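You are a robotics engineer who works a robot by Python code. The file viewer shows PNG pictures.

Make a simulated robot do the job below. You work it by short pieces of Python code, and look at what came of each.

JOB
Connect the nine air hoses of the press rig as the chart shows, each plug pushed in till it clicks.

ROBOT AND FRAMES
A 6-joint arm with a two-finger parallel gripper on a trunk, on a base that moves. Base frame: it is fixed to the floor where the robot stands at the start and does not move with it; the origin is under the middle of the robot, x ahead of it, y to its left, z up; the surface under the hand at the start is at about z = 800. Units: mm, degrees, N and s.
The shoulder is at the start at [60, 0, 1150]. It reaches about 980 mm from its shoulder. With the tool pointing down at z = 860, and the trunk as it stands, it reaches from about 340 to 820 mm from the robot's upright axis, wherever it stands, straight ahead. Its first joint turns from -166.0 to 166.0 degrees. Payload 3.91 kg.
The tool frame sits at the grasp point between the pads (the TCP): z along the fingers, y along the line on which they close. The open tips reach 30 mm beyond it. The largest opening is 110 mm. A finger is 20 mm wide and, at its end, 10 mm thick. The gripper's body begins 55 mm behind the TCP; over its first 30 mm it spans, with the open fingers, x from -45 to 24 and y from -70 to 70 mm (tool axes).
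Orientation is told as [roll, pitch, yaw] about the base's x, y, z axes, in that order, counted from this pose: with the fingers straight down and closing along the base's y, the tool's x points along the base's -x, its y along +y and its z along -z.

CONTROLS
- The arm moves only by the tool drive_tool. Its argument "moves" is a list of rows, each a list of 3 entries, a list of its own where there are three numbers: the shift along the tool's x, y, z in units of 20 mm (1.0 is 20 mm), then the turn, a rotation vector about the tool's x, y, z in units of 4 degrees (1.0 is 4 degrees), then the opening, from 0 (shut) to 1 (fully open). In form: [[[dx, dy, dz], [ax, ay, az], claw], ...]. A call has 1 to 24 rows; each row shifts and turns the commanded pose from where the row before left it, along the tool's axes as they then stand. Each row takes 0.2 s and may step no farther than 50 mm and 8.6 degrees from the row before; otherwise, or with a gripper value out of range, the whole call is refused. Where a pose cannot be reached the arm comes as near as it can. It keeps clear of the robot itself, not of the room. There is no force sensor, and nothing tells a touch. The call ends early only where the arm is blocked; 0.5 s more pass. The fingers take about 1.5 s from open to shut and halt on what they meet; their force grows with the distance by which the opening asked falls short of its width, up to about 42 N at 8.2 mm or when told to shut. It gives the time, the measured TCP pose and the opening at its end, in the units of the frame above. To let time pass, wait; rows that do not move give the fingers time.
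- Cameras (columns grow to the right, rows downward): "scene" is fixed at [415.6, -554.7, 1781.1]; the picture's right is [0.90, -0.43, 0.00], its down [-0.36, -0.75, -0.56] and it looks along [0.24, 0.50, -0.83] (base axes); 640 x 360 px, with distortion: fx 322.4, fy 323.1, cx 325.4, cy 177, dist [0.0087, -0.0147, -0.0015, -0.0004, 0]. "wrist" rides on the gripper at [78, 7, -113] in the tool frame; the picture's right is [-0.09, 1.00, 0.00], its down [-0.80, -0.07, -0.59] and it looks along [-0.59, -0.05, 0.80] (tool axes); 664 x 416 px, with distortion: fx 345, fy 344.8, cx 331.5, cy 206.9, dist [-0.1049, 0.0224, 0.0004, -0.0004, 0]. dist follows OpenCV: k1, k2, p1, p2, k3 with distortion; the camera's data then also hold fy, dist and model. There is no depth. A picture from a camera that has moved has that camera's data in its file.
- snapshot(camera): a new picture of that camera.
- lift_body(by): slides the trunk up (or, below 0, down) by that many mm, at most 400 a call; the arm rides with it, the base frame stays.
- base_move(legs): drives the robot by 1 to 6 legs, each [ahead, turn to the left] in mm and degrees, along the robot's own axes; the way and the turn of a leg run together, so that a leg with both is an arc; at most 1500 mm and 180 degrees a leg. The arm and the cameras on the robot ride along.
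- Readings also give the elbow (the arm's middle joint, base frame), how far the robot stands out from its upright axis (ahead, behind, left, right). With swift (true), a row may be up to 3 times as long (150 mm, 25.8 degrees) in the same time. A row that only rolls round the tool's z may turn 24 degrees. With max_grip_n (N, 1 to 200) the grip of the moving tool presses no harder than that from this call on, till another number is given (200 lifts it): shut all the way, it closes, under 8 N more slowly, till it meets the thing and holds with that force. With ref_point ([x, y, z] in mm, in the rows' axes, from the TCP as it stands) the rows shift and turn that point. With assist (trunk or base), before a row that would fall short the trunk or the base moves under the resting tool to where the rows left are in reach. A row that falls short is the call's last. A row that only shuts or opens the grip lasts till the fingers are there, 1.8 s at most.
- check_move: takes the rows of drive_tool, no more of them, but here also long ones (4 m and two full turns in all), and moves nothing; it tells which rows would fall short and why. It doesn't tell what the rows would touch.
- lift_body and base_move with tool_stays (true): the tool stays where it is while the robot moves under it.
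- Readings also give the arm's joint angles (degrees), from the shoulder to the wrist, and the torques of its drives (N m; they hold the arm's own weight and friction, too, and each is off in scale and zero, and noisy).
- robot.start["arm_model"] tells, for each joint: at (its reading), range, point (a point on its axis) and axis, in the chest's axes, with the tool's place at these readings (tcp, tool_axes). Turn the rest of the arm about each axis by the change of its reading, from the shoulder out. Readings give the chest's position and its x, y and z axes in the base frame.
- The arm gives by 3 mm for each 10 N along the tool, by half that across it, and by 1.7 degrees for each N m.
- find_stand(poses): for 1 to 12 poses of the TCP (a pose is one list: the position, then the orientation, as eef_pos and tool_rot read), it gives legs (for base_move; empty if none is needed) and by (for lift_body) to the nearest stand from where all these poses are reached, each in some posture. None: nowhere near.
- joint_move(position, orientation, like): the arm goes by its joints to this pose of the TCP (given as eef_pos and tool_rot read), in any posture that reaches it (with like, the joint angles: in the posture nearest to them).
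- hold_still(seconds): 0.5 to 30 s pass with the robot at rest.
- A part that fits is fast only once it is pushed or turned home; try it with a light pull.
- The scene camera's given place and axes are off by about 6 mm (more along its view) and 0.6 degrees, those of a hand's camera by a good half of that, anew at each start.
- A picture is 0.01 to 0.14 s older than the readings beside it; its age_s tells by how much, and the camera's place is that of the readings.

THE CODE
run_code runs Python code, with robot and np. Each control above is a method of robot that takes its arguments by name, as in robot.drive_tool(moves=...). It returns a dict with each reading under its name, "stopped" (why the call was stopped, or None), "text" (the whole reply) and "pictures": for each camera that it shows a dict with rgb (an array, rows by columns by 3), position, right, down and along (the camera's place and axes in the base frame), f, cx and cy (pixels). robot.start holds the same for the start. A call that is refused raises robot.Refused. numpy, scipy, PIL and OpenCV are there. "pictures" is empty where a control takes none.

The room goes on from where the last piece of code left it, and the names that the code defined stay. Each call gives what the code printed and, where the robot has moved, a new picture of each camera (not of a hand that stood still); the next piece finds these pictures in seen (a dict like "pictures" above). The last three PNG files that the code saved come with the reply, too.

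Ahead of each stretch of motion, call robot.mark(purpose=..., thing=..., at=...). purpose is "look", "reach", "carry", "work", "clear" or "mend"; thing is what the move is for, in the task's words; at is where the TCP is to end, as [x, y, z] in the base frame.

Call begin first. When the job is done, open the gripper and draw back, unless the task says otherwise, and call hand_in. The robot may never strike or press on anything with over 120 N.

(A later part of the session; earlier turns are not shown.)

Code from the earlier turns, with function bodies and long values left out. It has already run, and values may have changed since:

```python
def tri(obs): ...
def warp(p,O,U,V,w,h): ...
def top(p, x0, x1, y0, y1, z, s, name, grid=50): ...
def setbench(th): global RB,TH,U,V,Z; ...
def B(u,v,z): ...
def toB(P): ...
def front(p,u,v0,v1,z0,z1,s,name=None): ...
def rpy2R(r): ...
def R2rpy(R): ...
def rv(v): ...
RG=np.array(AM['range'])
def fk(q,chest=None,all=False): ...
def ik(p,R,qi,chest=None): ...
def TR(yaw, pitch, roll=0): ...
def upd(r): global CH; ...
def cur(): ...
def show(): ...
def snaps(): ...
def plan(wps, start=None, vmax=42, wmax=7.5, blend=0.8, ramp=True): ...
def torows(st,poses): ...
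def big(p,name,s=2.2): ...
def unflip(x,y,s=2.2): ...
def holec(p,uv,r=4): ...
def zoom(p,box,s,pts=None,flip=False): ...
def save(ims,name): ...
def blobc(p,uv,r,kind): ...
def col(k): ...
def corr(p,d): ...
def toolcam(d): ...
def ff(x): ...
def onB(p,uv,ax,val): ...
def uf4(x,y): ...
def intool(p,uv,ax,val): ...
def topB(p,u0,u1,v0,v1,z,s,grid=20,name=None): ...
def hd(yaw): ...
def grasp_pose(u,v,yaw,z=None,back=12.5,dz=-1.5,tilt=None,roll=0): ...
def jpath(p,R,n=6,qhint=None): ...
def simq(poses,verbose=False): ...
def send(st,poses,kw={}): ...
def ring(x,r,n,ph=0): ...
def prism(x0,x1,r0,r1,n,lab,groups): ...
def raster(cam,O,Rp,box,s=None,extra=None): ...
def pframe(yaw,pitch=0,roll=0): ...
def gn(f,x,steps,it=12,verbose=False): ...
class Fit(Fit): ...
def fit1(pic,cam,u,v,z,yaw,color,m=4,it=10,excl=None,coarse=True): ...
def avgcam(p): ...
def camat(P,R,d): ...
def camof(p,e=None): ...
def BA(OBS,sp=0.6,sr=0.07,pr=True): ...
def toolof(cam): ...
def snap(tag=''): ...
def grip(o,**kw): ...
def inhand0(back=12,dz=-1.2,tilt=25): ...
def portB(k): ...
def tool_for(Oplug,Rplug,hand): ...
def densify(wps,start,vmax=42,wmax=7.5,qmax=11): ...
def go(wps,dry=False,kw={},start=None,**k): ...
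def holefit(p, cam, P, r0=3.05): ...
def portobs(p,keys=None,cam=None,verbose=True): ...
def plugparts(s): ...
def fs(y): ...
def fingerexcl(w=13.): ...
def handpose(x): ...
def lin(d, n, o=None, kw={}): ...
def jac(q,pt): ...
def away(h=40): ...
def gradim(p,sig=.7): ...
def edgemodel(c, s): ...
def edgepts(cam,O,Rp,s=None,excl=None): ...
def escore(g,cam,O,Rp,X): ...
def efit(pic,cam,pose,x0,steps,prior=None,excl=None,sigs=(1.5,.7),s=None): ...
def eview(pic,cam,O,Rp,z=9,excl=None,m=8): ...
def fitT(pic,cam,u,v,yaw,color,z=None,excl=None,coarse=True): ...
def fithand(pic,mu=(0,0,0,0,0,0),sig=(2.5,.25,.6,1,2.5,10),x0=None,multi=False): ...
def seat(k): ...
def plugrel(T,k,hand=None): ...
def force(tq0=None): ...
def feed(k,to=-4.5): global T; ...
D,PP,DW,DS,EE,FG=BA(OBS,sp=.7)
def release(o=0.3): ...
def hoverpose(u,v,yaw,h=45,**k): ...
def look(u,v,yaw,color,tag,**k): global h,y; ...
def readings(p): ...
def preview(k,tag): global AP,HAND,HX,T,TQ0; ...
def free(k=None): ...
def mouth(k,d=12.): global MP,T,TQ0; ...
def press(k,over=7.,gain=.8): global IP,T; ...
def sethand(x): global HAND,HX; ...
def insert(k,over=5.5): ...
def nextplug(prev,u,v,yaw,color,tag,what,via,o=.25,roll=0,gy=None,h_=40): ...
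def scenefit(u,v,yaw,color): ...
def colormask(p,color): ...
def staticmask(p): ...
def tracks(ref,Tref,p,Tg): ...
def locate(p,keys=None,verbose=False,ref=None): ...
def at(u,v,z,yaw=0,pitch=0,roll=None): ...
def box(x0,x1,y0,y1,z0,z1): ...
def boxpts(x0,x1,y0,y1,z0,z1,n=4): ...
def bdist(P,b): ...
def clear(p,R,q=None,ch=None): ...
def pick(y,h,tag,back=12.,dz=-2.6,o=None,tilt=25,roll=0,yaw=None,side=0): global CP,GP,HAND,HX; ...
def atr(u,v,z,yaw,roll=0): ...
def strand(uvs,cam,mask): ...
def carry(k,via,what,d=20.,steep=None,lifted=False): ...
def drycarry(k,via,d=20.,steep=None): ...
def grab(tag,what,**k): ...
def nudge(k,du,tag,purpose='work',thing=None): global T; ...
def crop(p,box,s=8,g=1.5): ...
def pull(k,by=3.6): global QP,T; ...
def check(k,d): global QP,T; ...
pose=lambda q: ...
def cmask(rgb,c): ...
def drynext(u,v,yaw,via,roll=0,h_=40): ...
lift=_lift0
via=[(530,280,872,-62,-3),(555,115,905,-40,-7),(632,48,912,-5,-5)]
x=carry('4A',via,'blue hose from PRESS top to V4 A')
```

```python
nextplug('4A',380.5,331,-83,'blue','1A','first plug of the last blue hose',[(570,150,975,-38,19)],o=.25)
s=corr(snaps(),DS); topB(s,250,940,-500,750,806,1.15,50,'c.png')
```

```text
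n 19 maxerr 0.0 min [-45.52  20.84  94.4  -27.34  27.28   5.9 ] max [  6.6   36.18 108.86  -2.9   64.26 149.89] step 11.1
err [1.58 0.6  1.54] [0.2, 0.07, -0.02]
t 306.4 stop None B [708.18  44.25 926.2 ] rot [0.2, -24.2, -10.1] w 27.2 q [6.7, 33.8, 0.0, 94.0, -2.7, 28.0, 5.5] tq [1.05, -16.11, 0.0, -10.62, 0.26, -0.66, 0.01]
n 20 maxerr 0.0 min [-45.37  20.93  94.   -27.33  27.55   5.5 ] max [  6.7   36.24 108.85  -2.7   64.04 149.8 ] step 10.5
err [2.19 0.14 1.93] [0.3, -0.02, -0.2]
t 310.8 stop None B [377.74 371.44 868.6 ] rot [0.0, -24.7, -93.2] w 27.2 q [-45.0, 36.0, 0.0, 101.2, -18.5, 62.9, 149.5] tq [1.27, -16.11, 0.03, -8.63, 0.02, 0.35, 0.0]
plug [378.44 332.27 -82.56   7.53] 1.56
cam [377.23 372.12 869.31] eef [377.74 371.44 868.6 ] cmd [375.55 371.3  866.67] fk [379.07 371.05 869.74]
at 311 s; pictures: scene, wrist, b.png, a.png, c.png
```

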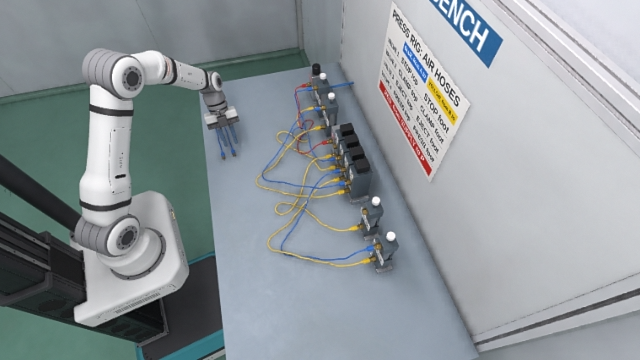

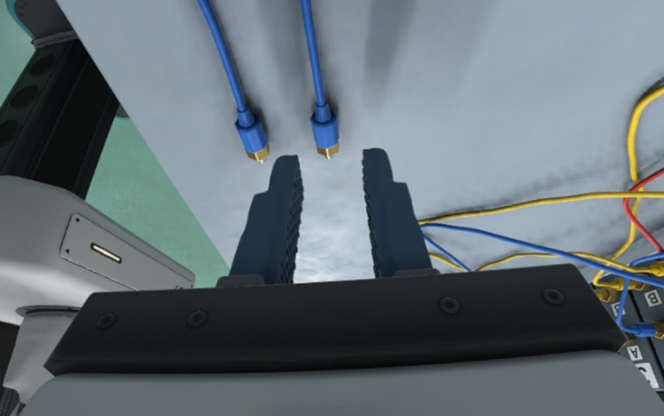

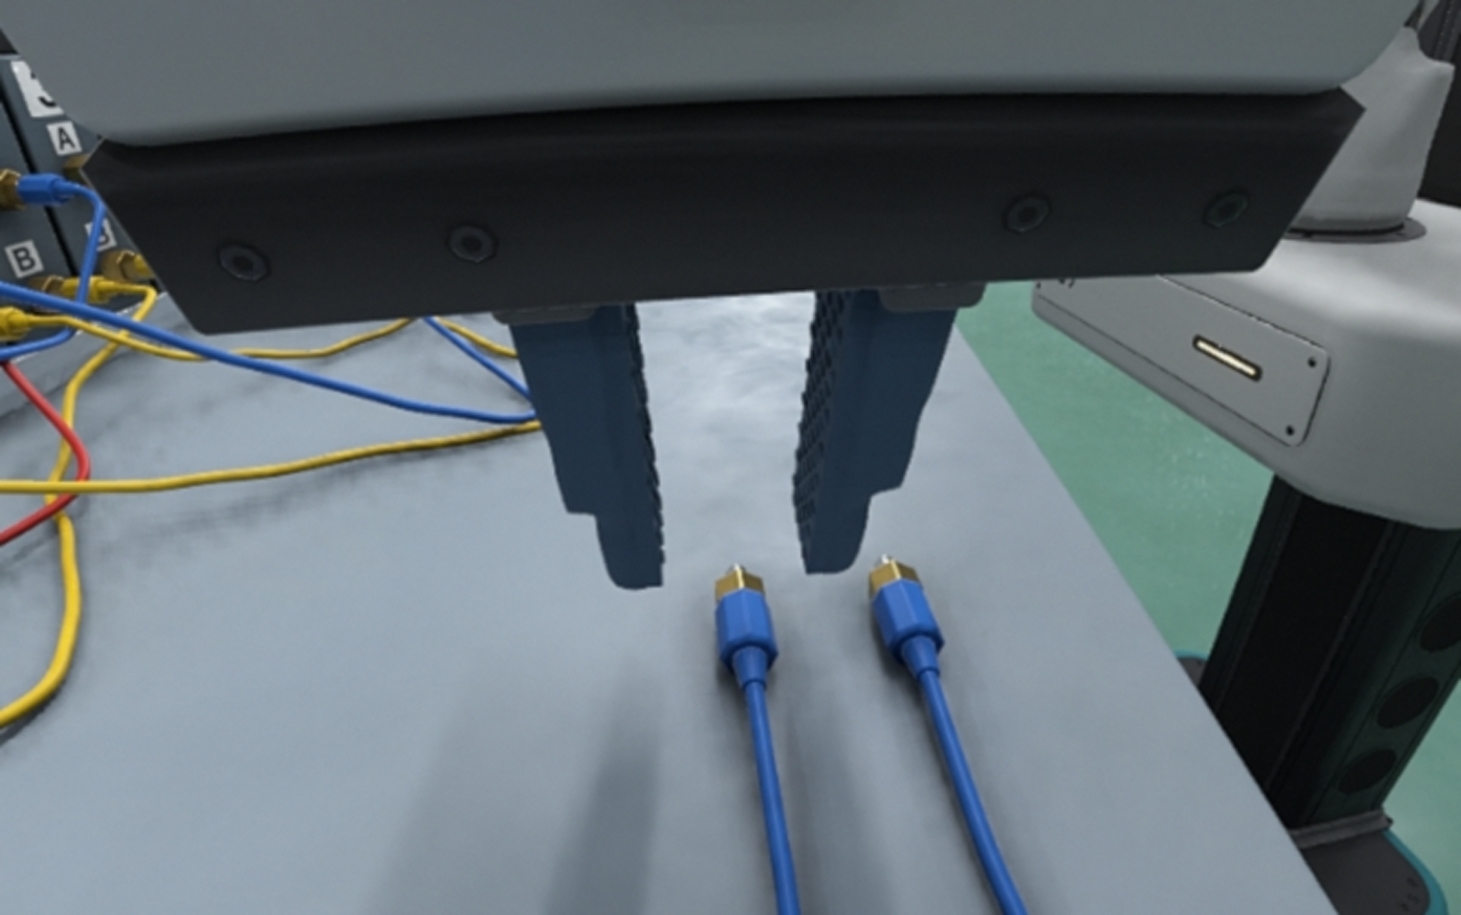

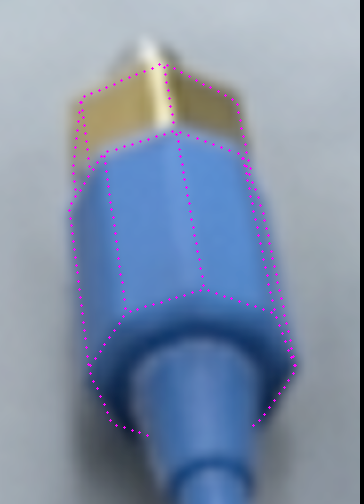

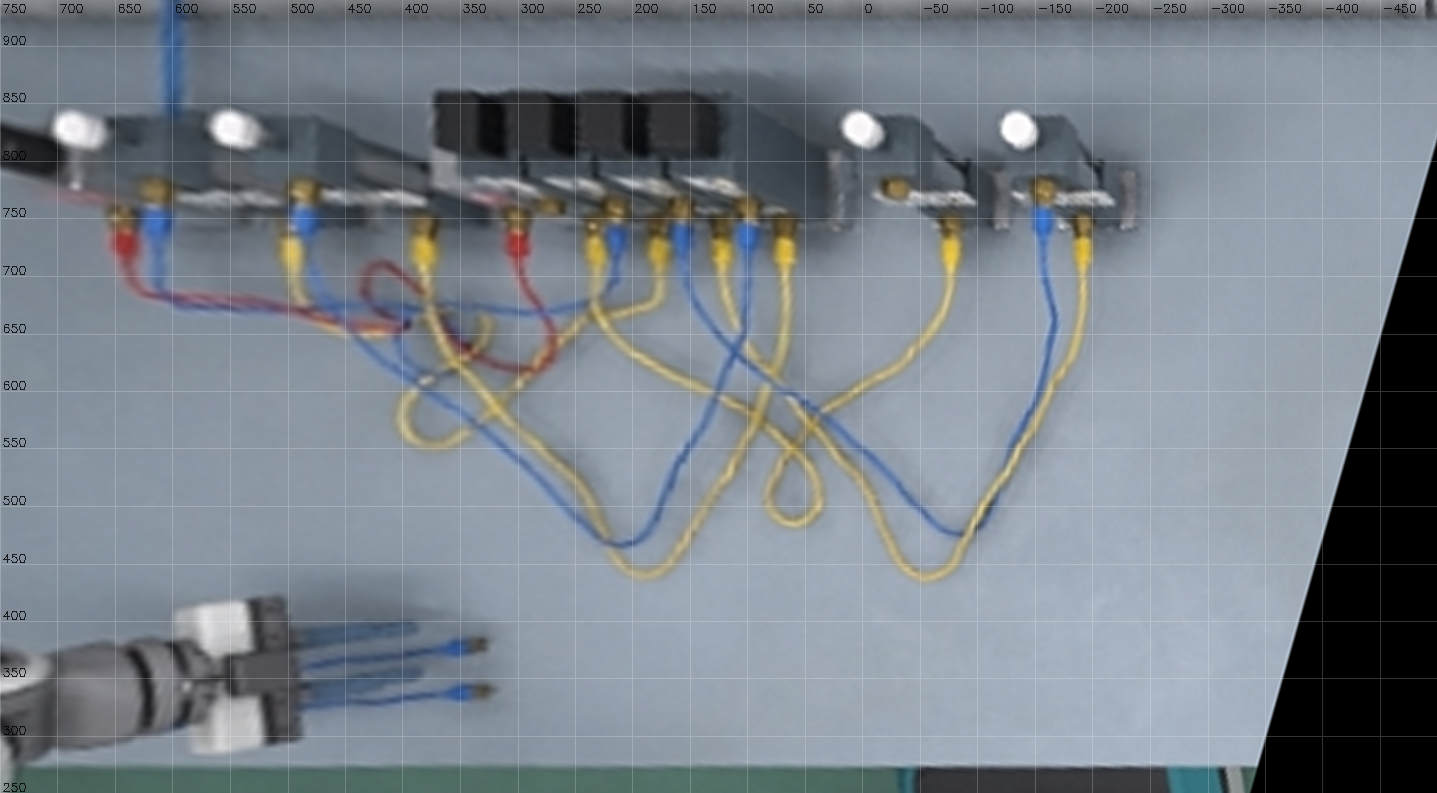

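```python
im=grab('1A','first plug of the last blue hose')
via=[(445,275,875,-58,-3),(545,220,912,-26,-9),(635,200,912,-3,-5)]
drycarry('1A',via)
```

```text
[('white/PR', 309.9), ('rail/PR', 311.8), ('white/CL', 314.8), ('rail/CL', 317.8), ('white/PRk', 324.6), ('rail/PRk', 328.3)]
n 6 maxerr 0.0 min [-45.15  36.   101.2  -20.07  57.17 149.5 ] max [-44.4   38.53 104.76 -18.47  62.9  150.98] step 1.6
err [-0.36  0.16  1.28] [-0.2, 0.1, 0.02]
t 312.9 stop None B [375.08 355.43 831.1 ] rot [-0.1, -25.2, -92.5] w 12.3 q [-44.4, 38.4, 0.0, 104.6, -20.1, 57.7, 150.8] tq [0.81, -15.7, -0.04, -7.47, 0.02, 0.34, 0.09]
cam [375.16 355.61 831.  ] eef [375.08 355.43 831.1 ] cmd [375.44 355.27 829.82] fk [375.73 354.9  832.24]
dtq [-0.46  0.41 -0.07  1.16  0.   -0.01  0.09]
hand [ 2.21 -0.1  -0.43  0.48  0.7  12.19] 1.34
n 20 maxerr 0.0 min [-44.4   22.47  87.49 -27.45  29.49  28.81] max [ -8.42  38.4  112.43 -14.04  59.04 150.83] step 10.9
end q [ -8.42  37.66   0.    87.49 -14.04  32.44  28.81] [('plug/valves', 0.0), ('tips/valves', 11.8), ('tips/Pblock', 13.6), ('motor/sol', 23.1), ('fing/valves', 24.2), ('fing/Pblock', 24.2)]
[('white/PR', 309.9), ('white/PR', 309.4), ('white/PR', 304.6), ('white/PR', 293.0), ('rail/PR', 279.4), ('rail/PR', 264.8), ('rail/PR', 248.6), ('rail/PR', 232.3), ('rail/PR', 218.0), ('rail/PR', 205.8), ('motor/valves', 189.6), ('plug/valves', 169.5), ('plug/valves', 142.4), ('plug/valves', 115.3), ('plug/valves', 85.2), ('plug/valves', 54.7), ('plug/valves', 35.2), ('plug/valves', 18.9), ('plug/valves', 3.8), ('plug/valves', 0.0)]
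at 313 s; pictures: scene, wrist, b.png
```

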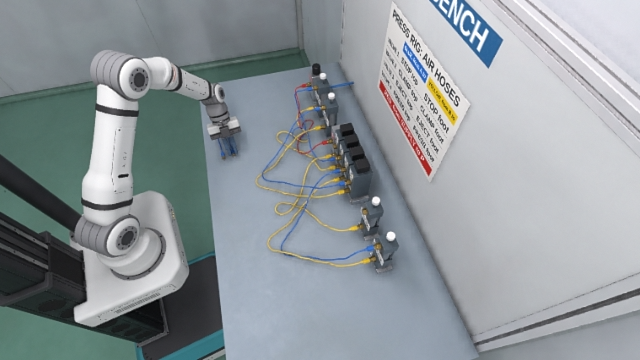

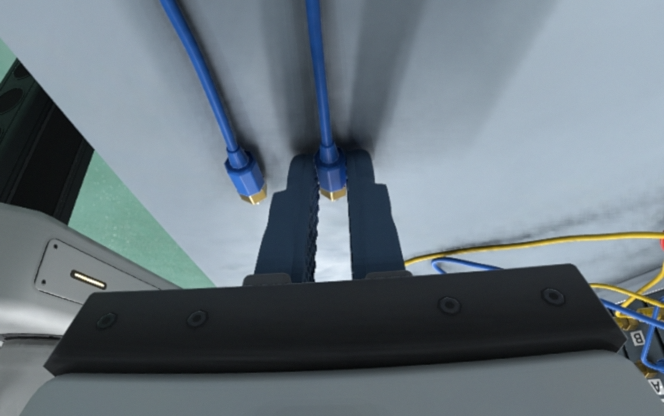

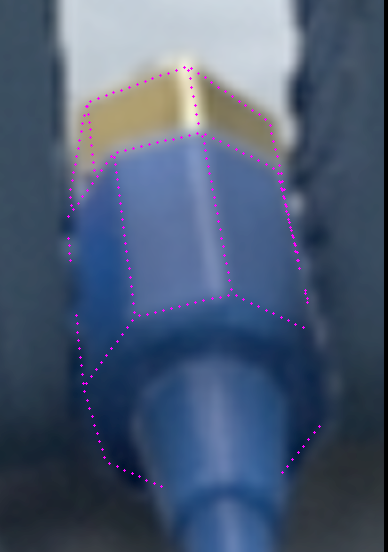

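```python
sb=seat('1A');robot.mark(purpose='carry',thing='blue hose to V1 A',at=at(sb[0]-20,sb[1],sb[2])[0].tolist())
go([lift(),(*at(465,320,885,-62,-3),None),(*at(565,250,920,-33,-8),None,30)])
s=corr(snaps(),DS); topB(s,250,940,-500,750,806,1.15,50,'c.png')
```

```text
n 12 maxerr 0.0 min [-44.4   26.34 101.75 -24.62  46.88  79.01] max [-22.57  38.4  104.71 -19.82  59.69 150.83] step 10.1
err [-0.18  0.86 -0.52] [0.07, -0.07, 0.43]
t 315.7 stop None B [546.7  262.62 946.3 ] rot [0.1, -16.3, -42.6] w 12.3 q [-22.5, 26.2, 0.0, 101.8, -20.5, 46.8, 78.5] tq [1.24, -14.73, 0.14, -10.32, -0.16, -0.23, 0.0]
at 316 s; pictures: scene, wrist, c.png
```

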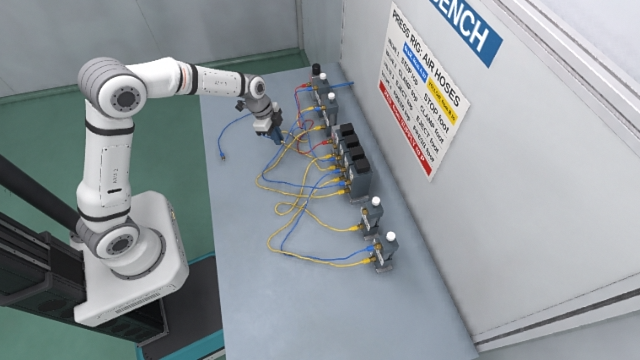

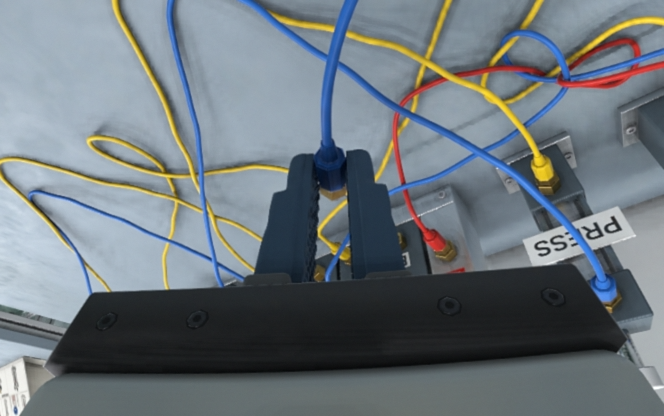

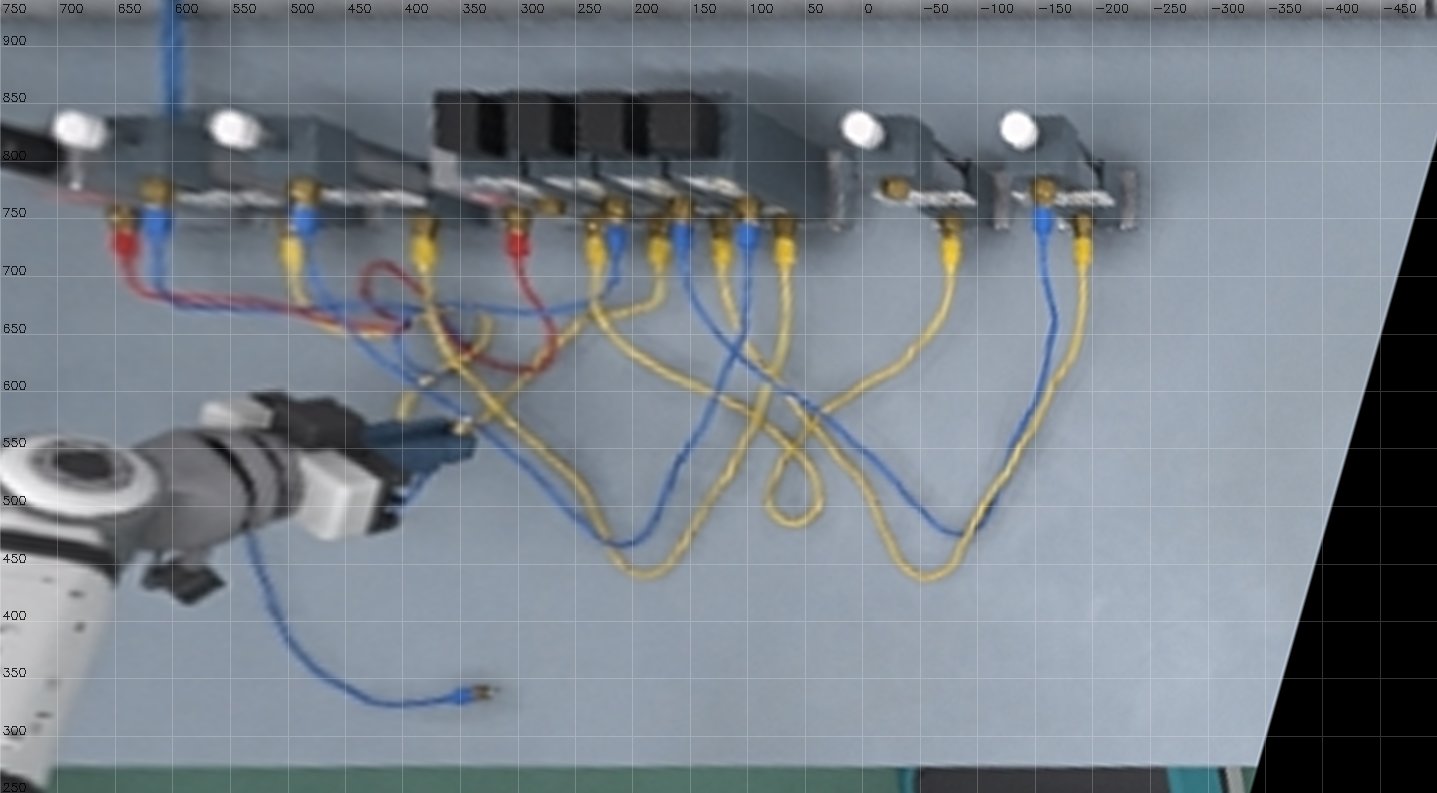

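```python
x=carry('1A',[(638,203,912,-5,-4)],'blue hose to V1 A',lifted=True)
```

```text
n 10 maxerr 0.0 min [-22.5   26.2   91.88 -20.91  29.27  30.7 ] max [ -9.05  35.26 102.44 -15.28  46.8   78.5 ] step 9.8
err [0.52 0.22 0.17] [0.09, -0.02, -0.16]
t 318.1 stop None B [688.22 199.44 925.1 ] rot [0.1, -24.3, -10.2] w 12.3 q [-9.0, 35.3, 0.0, 91.6, -14.8, 30.8, 30.3] tq [0.98, -16.22, 0.02, -11.3, 0.1, -0.48, 0.0]
1A [335.73 206.93] [-1.75  0.58] [  3.     0.91 135.  ] True
locate ['1A'] tracks 0 shift [-0.11  0.93 -0.2 ] [0.   0.   0.01] res med/max [0.02 0.02]
cam [687.92 197.95 925.23] eef [688.22 199.44 925.1 ] cmd [687.7  199.22 924.93] fk [688.67 199.75 926.04]
hand now [ 1.1  -0.08 -0.52  0.39  0.44 12.49] was [ 2.21  0.   -0.43  0.    0.7  12.19] 1.27
plug-seat [-19.89   0.58  -0.06] yaw -0.05 pitch -0.04
at 318 s; pictures: scene, wrist, a.png, c.png
```

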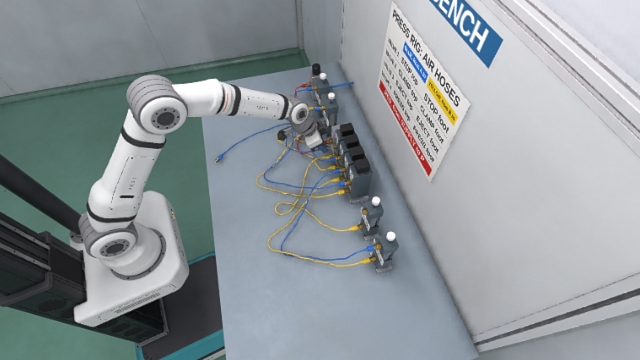

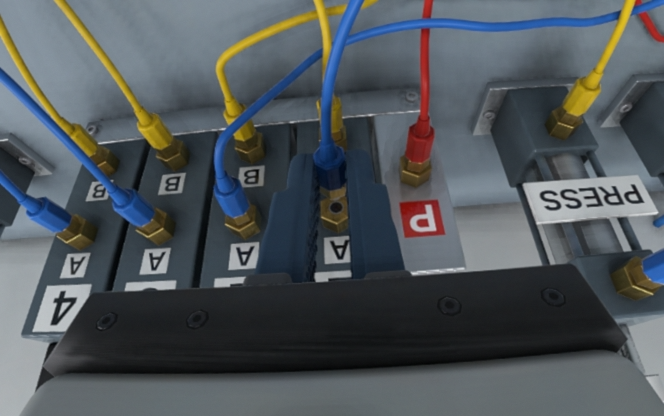

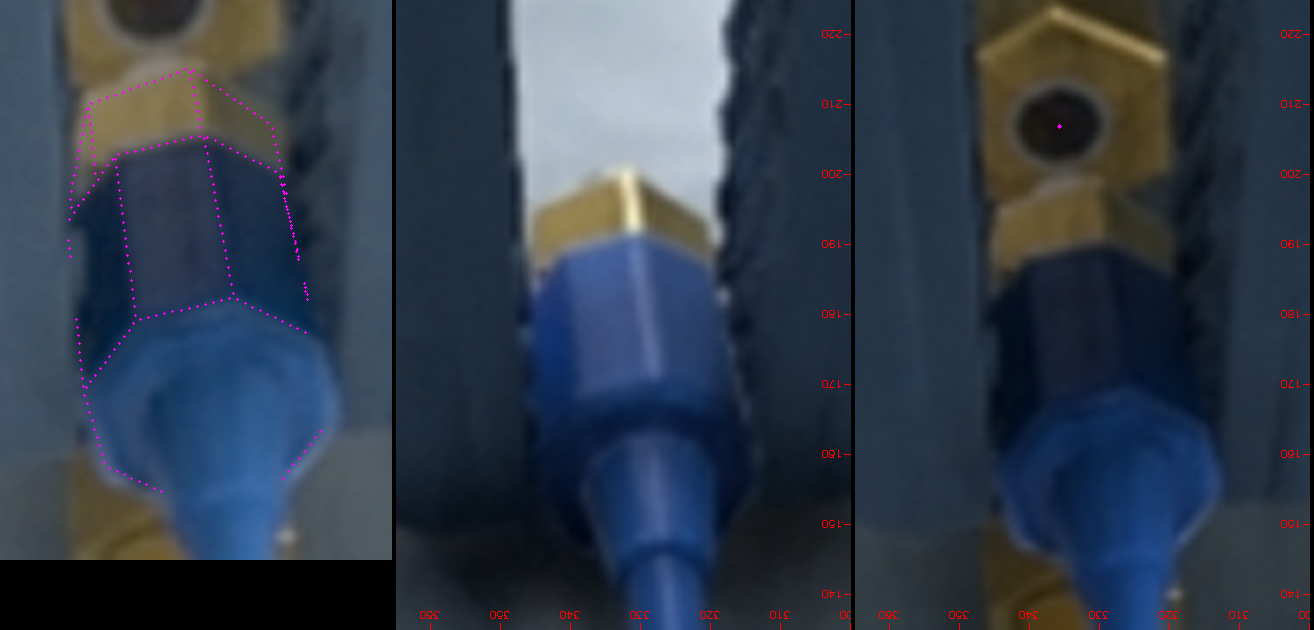

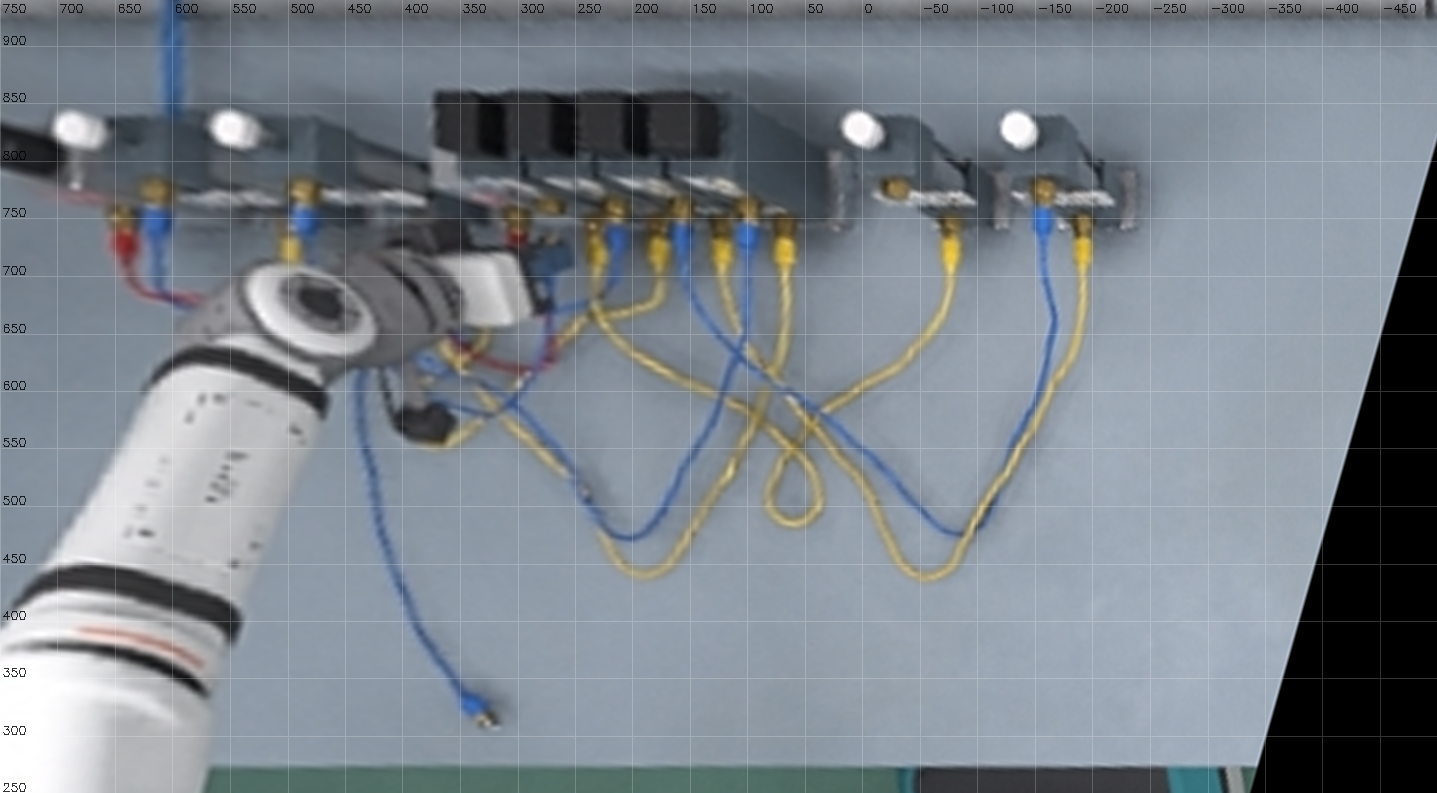

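```python
sethand(x);insert('1A',6.)
s=corr(snaps(),DS); topB(s,250,940,-500,750,806,1.15,50,'c.png');f=scenefit(312,323,-137,'blue')
```

```text
err [-0.6  0.4  0.8] [-0.03, -0.14, -0.0]
t 319.1 stop None B [696.11 199.61 925.7 ] rot [0.0, -24.7, -10.0] w 12.3 q [-8.8, 36.2, 0.0, 89.9, -15.0, 31.3, 30.1] tq [0.83, -17.01, -0.04, -10.69, -0.04, -0.7, 0.07]
locate [] tracks 122 shift [0.07 0.43 0.74] [-0.06 -0.04 -0.04] res med/max [0.19 8.38]
plug-seat [-11.9    0.55   1.19] yaw -0.02 pitch 0.10
err [-7.51 -0.4   0.27] [0.13, 0.74, 0.1]
t 321.1 stop None B [707.2  198.93 924.9 ] rot [0.0, -23.8, -9.9] w 12.2 q [-8.3, 38.1, 0.0, 86.4, -13.0, 33.7, 27.7] tq [3.5, -17.35, 0.02, -19.0, -0.98, -4.51, 0.04]
force [20.81  1.76 -1.54]
locate [] tracks 115 shift [-0.65  0.61  0.09] [-0.02 -0.03 -0.04] res med/max [0.38 8.06]
plug-seat [-2.37  0.22  0.68] yaw 0.06 pitch -0.83
err [ 3.08 -0.03  1.87] [0.17, -0.58, 0.23]
t 322.0 stop None B [706.42 199.3  926.2 ] rot [0.3, -25.1, -9.9] w 12.2 q [-8.4, 37.1, 0.0, 88.5, -14.4, 31.1, 29.1] tq [1.36, -15.98, 0.02, -7.27, 0.35, 1.57, 0.03]
force [-10.13  -3.41   0.37]
locate [] tracks 116 shift [-0.65  0.03 -0.1 ] [-0.08 -0.06  0.03] res med/max [0.32 6.5 ]
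plug-seat [-2.38  0.22  0.63] yaw 0.24 pitch 0.58
HOLDS 1A
scene [ 313.54  325.33 -140.41] 5.1
at 322 s; pictures: scene, wrist, a.png, c.png
```

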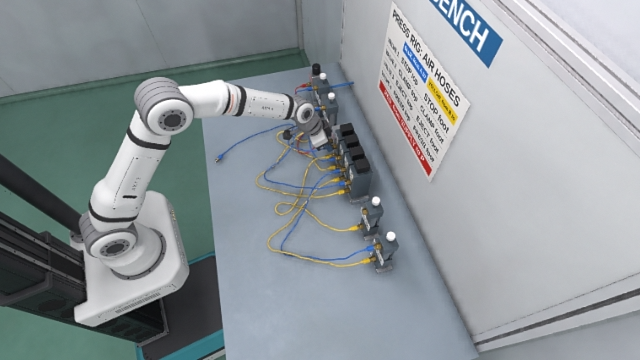

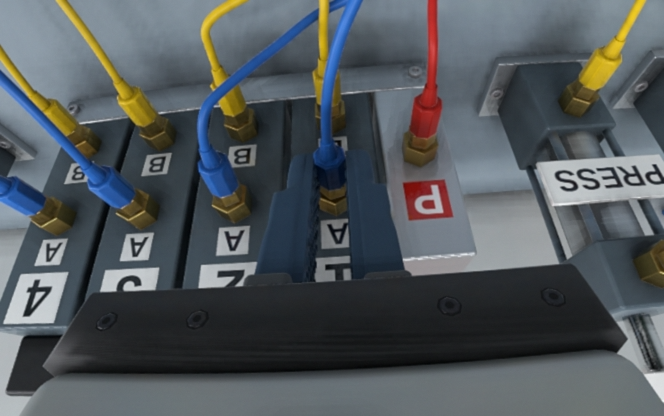

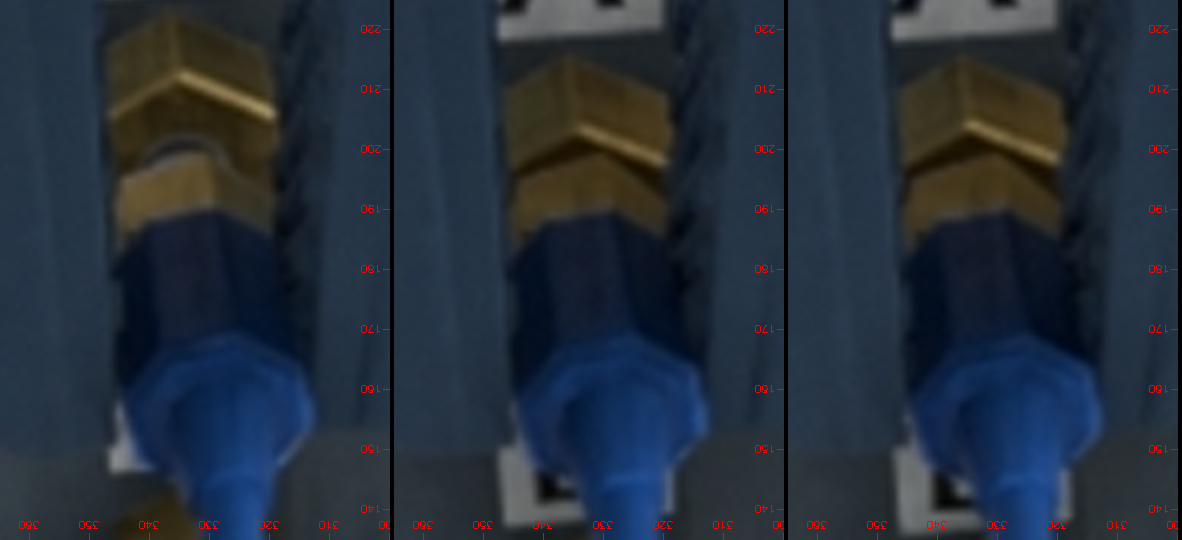

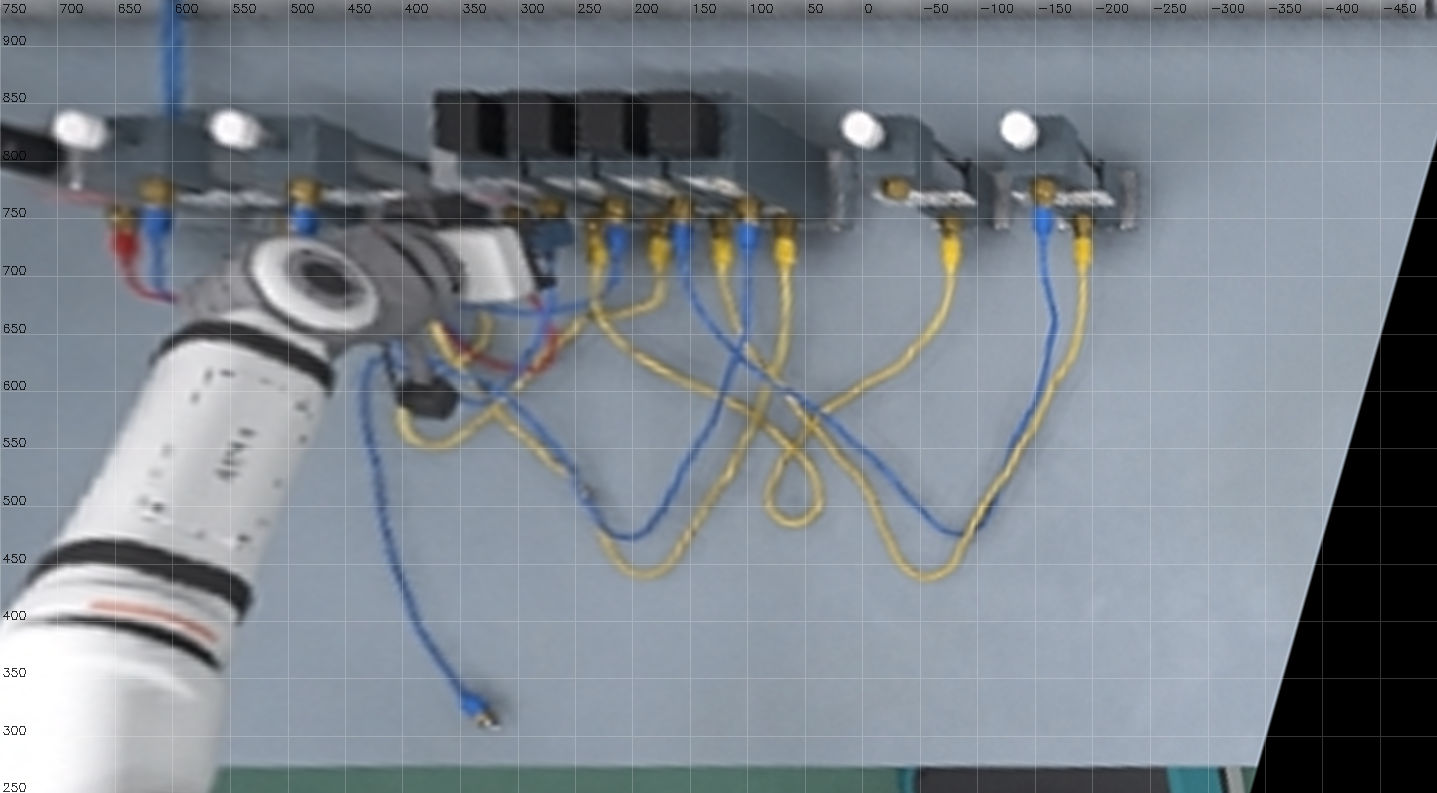

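```python
RG0=RG.copy();RG[6]=[-400,400]
for gy in (-146,-140,-135,-130,-125):
    for tilt in (25,15,35):
        out=[]
        for ro in (-5,-3,0,3):
            q=np.array([-50,35,0,100,0,70,180.])
            q1,e=ik(*hoverpose(313.5,325.3,gy,h=40,roll=ro,tilt=tilt),q);q2,e=ik(*grasp_pose(313.5,325.3,gy,back=12,dz=-2.6,roll=ro,tilt=tilt),q1)
            out.append((round(q1[6]),round(q2[6])))
        print(gy,tilt,out,q2)
RG[:]=RG0
```

```text
-146 25 [(183, 183), (186, 185), (189, 189), (193, 192)] [-38.45  37.12   0.   107.66   3.91  60.19 192.43]
-146 15 [(184, 183), (187, 186), (191, 191), (195, 195)] [-39.67  32.2    0.   114.6    1.6   48.41 194.85]
-146 35 [(183, 182), (185, 185), (188, 188), (191, 191)] [-37.43  42.47   0.   100.81   5.52  71.52 191.  ]
-140 25 [(180, 180), (182, 182), (186, 186), (189, 189)] [-39.73  37.24   0.   107.4    1.6   60.45 189.3 ]
-140 15 [(180, 179), (183, 182), (187, 187), (191, 191)] [-40.58  32.25   0.   114.5   -0.2   48.5  191.13]
-140 35 [(180, 180), (182, 182), (185, 185), (188, 188)] [-39.    42.66   0.   100.4    2.84  71.94 188.23]
-135 25 [(177, 177), (180, 179), (183, 183), (187, 187)] [-40.79  37.27   0.   107.34  -0.32  60.52 186.69]
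-135 15 [(177, 176), (180, 179), (184, 184), (188, 188)] [-41.34  32.24   0.   114.52  -1.69  48.45 188.03]
-135 35 [(178, 177), (180, 180), (183, 183), (186, 186)] [-40.32  42.72   0.   100.25   0.61  72.09 185.9 ]
-130 25 [(175, 174), (177, 177), (180, 180), (184, 184)] [-41.86  37.24   0.   107.4   -2.24  60.43 184.08]
-130 15 [(174, 173), (176, 176), (181, 181), (185, 185)] [-42.09  32.19   0.   114.63  -3.18  48.3  184.93]
-130 35 [(175, 175), (177, 177), (180, 180), (183, 184)] [-41.63  42.71   0.   100.28  -1.62  72.06 183.57]
-125 25 [(172, 172), (174, 174), (178, 178), (181, 181)] [-42.92  37.15   0.   107.6   -4.17  60.2  181.47]
-125 15 [(171, 170), (173, 173), (177, 177), (181, 182)] [-42.84  32.09   0.   114.82  -4.68  48.04 181.84]
-125 35 [(173, 173), (175, 175), (178, 178), (181, 181)] [-42.94  42.63   0.   100.47  -3.85  71.85 181.25]
at 322 s; pictures: none, as the robot has not moved
```

```python
vias=[(610,215,995,40,14,0),(510,280,990,105,17,0),(410,345,945,172,23,2)]
H,R=hoverpose(313.5,325.3,-143,h=40,roll=3.5)
wp=[away()]+[(B(*w[:3]),TR(*w[3:]),None) for w in vias]+[(H-14*R[:,2]+[0,0,8],R,None),(H,R,None,25)]
poses=go(wp,dry=2);print([clear(p,R_)[0] for p,R_,o in poses[:12]])
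```

```text
[701.1  199.33 927.93] [ -8.69  36.41   0.    89.17 -14.64  31.81  29.63] 0.0
[692.89 199.38 940.89] [ -8.93  34.5    0.    90.33 -14.41  32.59  29.43] 0.0
[680.44 200.07 957.39] [ -9.16  31.94   0.    91.85 -12.86  33.77  26.53] 0.0
[668.59 202.06 966.35] [-9.05 30.2   0.   92.98 -8.99 34.9  18.36] 0.0
[656.01 204.8  972.69] [-8.81 28.8   0.   93.82 -4.22 36.63  7.62] 0.0
[643.84 207.5  978.6 ] [-8.63 27.63  0.   94.36 -0.25 38.89 -2.22] 0.0
[630.97 210.36 984.83] [ -8.52  26.57   0.    94.68   3.13  41.76 -11.77] 0.0
[618.8  213.28 990.44] [ -8.52  25.7    0.    94.84   5.61  44.67 -20.09] 0.0
[606.46 218.   993.95] [ -8.71  24.89   0.    95.39   7.87  46.73 -28.47] 0.0
[595.32 224.57 994.23] [ -9.08  24.18   0.    96.48  10.12  47.34 -36.52] 0.0
[583.76 232.06 993.69] [ -9.55  23.55   0.    97.62  12.42  47.84 -44.93] 0.0
[572.78 239.19 993.14] [-10.05  23.06   0.    98.54  14.38  48.57 -52.7 ] 0.0
[561.22 246.7  992.56] [-10.65  22.65   0.    99.34  16.16  49.56 -60.61] 0.0
[550.25 253.84 992.01] [-11.29  22.36   0.    99.95  17.57  50.69 -67.85] 0.0
[538.69 261.35 991.43] [-12.04  22.14   0.   100.46  18.75  52.03 -75.17] 0.0
[527.71 268.49 990.88] [-12.85  22.01   0.   100.82  19.6   53.4  -81.84] 0.0
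[516.18 275.98 989.98] [-13.78  21.98   0.   101.07  20.22  54.94 -88.61] 0.0
[505.36 283.01 987.46] [-14.71  22.26   0.   101.14  20.66  56.6  -94.83] 0.0
[494.13 290.31 982.85] [ -15.74   22.92    0.    101.02   20.91   58.51 -101.14] 0.0
[483.5  297.23 978.07] [ -16.83   23.65    0.    100.8    20.9    60.35 -106.89] 0.0
[472.3  304.5  973.04] [ -18.1    24.47    0.    100.5    20.62   62.23 -112.7 ] 0.0
[461.66 311.42 968.25] [ -19.43   25.28    0.    100.17   20.15   63.95 -118.01] 0.0
[450.47 318.7  963.21] [ -20.94   26.16    0.     99.78   19.45   65.68 -123.43] 0.0
[439.83 325.61 958.42] [ -22.48   27.01    0.     99.38   18.63   67.22 -128.43] 0.0
[428.64 332.88 953.38] [ -24.21   27.91    0.     98.94   17.61   68.72 -133.56] 0.0
[418.04 339.57 948.4 ] [ -25.93   28.77    0.     98.55   16.5    70.01 -138.32] 0.0
[407.16 344.84 941.61] [ -27.76   29.66    0.     98.39   14.95   70.97 -143.21] 0.0
[397.19 347.41 933.04] [ -29.48   30.47    0.     98.63   13.03   71.37 -147.71] 0.0
[386.82 349.43 923.41] [ -31.35   31.28    0.     99.07   10.83   71.44 -152.31] 0.0
[376.97 351.31 914.23] [ -33.21   32.01    0.     99.59    8.68   71.28 -156.55] 0.0
[366.6  353.29 904.56] [ -35.25   32.72    0.    100.25    6.36   70.87 -160.88] 0.0
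[356.9  354.99 895.01] [ -37.19   33.38    0.    101.01    4.18   70.18 -164.76] 0.0
[348.43 355.05 881.89] [ -38.68   34.21    0.    102.16    2.55   68.65 -167.6 ] 0.0
[344.52 353.33 870.03] [ -39.09   34.97    0.    103.15    2.16   67.   -168.33] 0.0
[343.71 352.67 866.56] [ -39.12   35.2     0.    103.42    2.15   66.5  -168.38] 0.0
n 35 maxerr 0.0 min [ -39.12   21.98   88.5   -14.64   31.1  -168.38] max [ -8.4   37.1  103.42  20.91  71.44  29.63] step 10.7
[('plug/valves', 5.7), ('plug/valves', 13.9), ('plug/valves', 26.5), ('plug/valves', 39.1), ('plug/valves', 53.2), ('plug/valves', 67.2), ('plug/valves', 82.5), ('tips/valves', 97.4), ('tips/valves', 109.8), ('fing/valves', 120.6), ('fing/valves', 130.2), ('fing/valves', 140.3)]
at 322 s; pictures: none, as the robot has not moved
```

```python
nextplug('1A',313.5,325.3,-140.4,'blue','STt','second plug of the blue hose from V1 A',vias,o=.25,roll=3.5,gy=-143)
s=corr(snaps(),DS); topB(s,250,940,-500,750,806,1.15,50,'c.png')
```

```text
n 35 maxerr 0.0 min [ -39.12   21.98   88.5   -14.64   31.1  -168.38] max [ -8.4   37.1  103.42  20.91  71.44  29.63] step 10.7
err [-0.56 -1.24 -0.68] [-0.1, -0.03, 0.26]
t 322.7 stop None B [705.53 198.02 924.6 ] rot [-0.1, -24.6, -9.7] w 28.1 q [-8.3, 37.2, 0.0, 88.2, -14.2, 31.9, 28.7] tq [0.96, -16.96, -0.1, -11.45, 0.11, -0.45, 0.07]
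n 35 maxerr 0.0 min [ -38.98   22.25   88.12  -14.33   31.9  -168.5 ] max [ -8.3   37.2  103.12  20.88  71.62  29.17] step 10.3
err [ 0.43 -3.21  0.84] [-0.1, 0.12, 0.25]
t 330.6 stop None B [344.14 349.47 867.4 ] rot [3.9, -25.1, -154.4] w 28.1 q [-38.9, 34.9, 0.0, 103.9, 1.9, 66.4, -168.6] tq [0.98, -15.61, -0.06, -8.43, 0.29, 0.45, 0.09]
plug [ 313.42  327.67 -137.69   13.37] 1.56
cam [342.46 349.63 866.19] eef [344.14 349.47 867.4 ] cmd [343.71 352.67 866.56] fk [342.02 348.81 867.39]
at 331 s; pictures: scene, wrist, b.png, a.png, c.png
```

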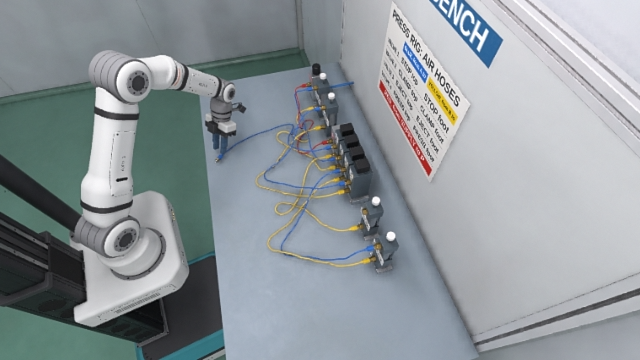

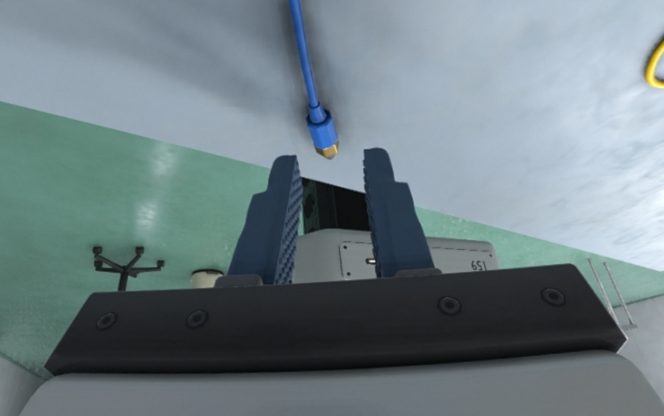

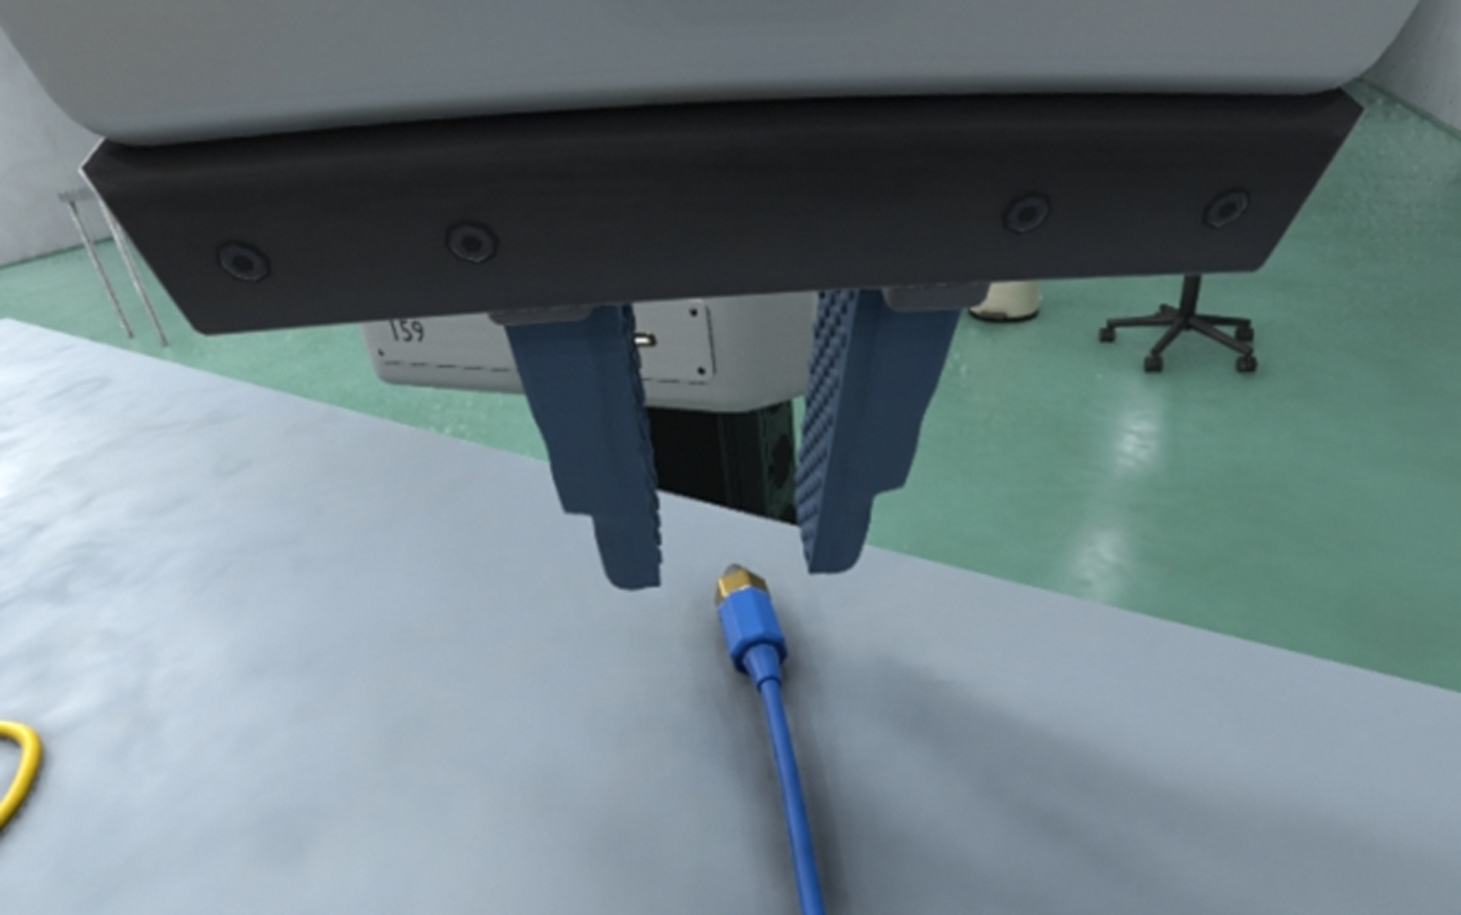

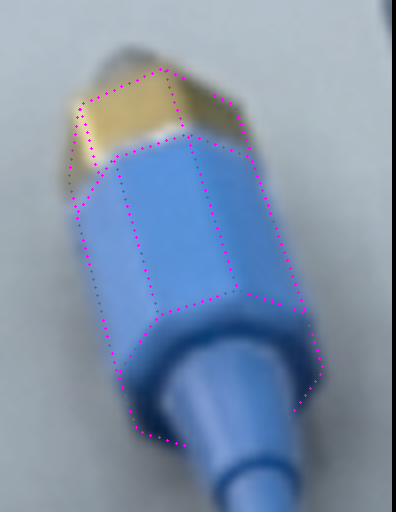

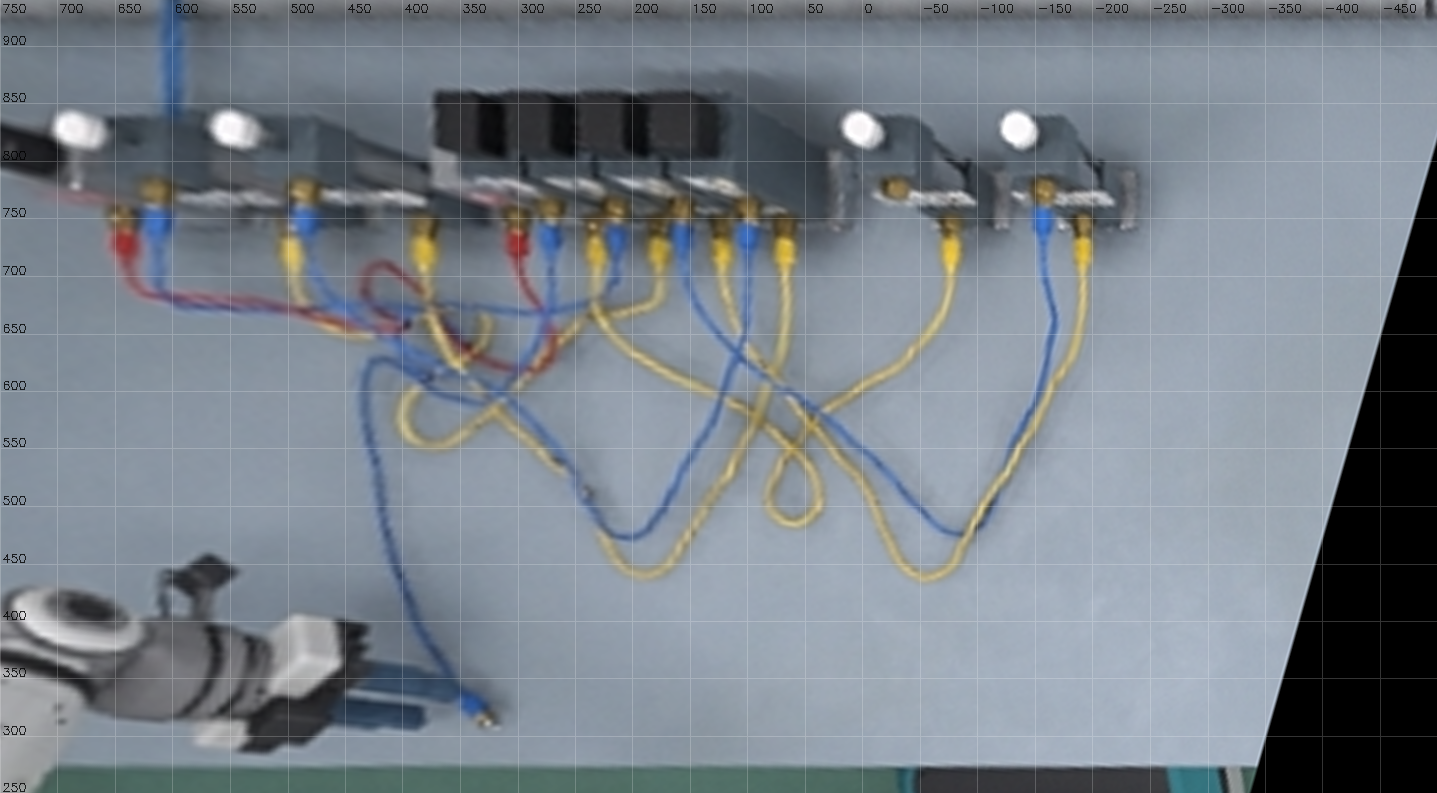

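```python
im=grab('STt','second plug of the blue hose from V1 A',roll=3.5,yaw=-140.5)
via=[(340,300,885,195,0,2),(400,215,940,150,0,1),(475,105,965,100,-2),(555,0,968,52,-4),(640,-86,958,9,-4)]
drycarry('STt',via)
```

```text
[('cam/CL', 276.2), ('cam/PR', 282.1), ('cam/CLk', 289.7), ('cam/PRk', 297.2), ('cam/Pblock', 320.3), ('white/PR', 326.4)]
n 5 maxerr 0.0 min [ -39.92   34.9   103.85    1.42   60.95 -169.78] max [ -38.9    37.56  106.68    1.9    66.4  -168.6 ] step 2.0
err [ 0.23 -0.97  2.2 ] [0.06, 0.2, 0.16]
t 332.7 stop None B [330.13 343.14 832.5 ] rot [3.7, -25.1, -151.9] w 11.8 q [-39.8, 37.3, 0.0, 106.9, 1.4, 61.1, -170.1] tq [0.6, -14.45, 0.0, -7.5, 0.06, 0.52, 0.1]
cam [330.68 343.61 831.84] eef [330.13 343.14 832.5 ] cmd [329.9  344.11 830.3 ] fk [329.79 342.3  831.88]
dtq [-0.38  1.16  0.06  0.93 -0.23  0.07  0.01]
hand [ 3.74 -0.16 -0.89  0.15  1.71 14.84] 1.26
n 36 maxerr 0.0 min [ -39.92   12.69   88.82    1.4    33.54 -170.1 ] max [ 22.43  37.3  115.67  25.7   66.59 -15.16] step 9.3
end q [ 20.44  31.88   0.    88.82   6.91  36.54 -15.16] [('plug/ST', 0.0), ('tips/ST', 11.4), ('plug/STk', 12.9), ('tips/STk', 24.1), ('fing/ST', 25.7), ('plug/STl', 26.4)]
[('cam/CL', 276.2), ('cam/CL', 275.3), ('cam/CL', 267.9), ('cam/PR', 251.6), ('cam/PR', 236.0), ('cam/PR', 224.7), ('cam/PR', 219.7), ('cam/PR', 214.1), ('cam/valves', 209.4), ('cam/sol', 203.0), ('cam/sol', 201.0), ('cam/sol', 201.7), ('cam/sol', 204.5), ('cam/valves', 208.6), ('cam/valves', 213.2), ('cam/valves', 219.3), ('rail/valves', 220.0), ('rail/valves', 216.4), ('rail/valves', 213.0), ('rail/valves', 209.4), ('rail/sol', 205.2), ('rail/sol', 197.5), ('fing/valves', 191.4), ('fing/valves', 184.9), ('rail/STk', 176.0), ('fing/ST', 163.1), ('tips/STl', 149.8), ('tips/ST', 135.3), ('plug/ST', 119.1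), ('plug/ST', 102.7), ('plug/ST', 82.6), ('plug/ST', 56.6), ('plug/ST', 37.0), ('plug/ST', 20.3), ('plug/ST', 3.9), ('plug/ST', 0.0)]
at 333 s; pictures: scene, wrist, b.png
```

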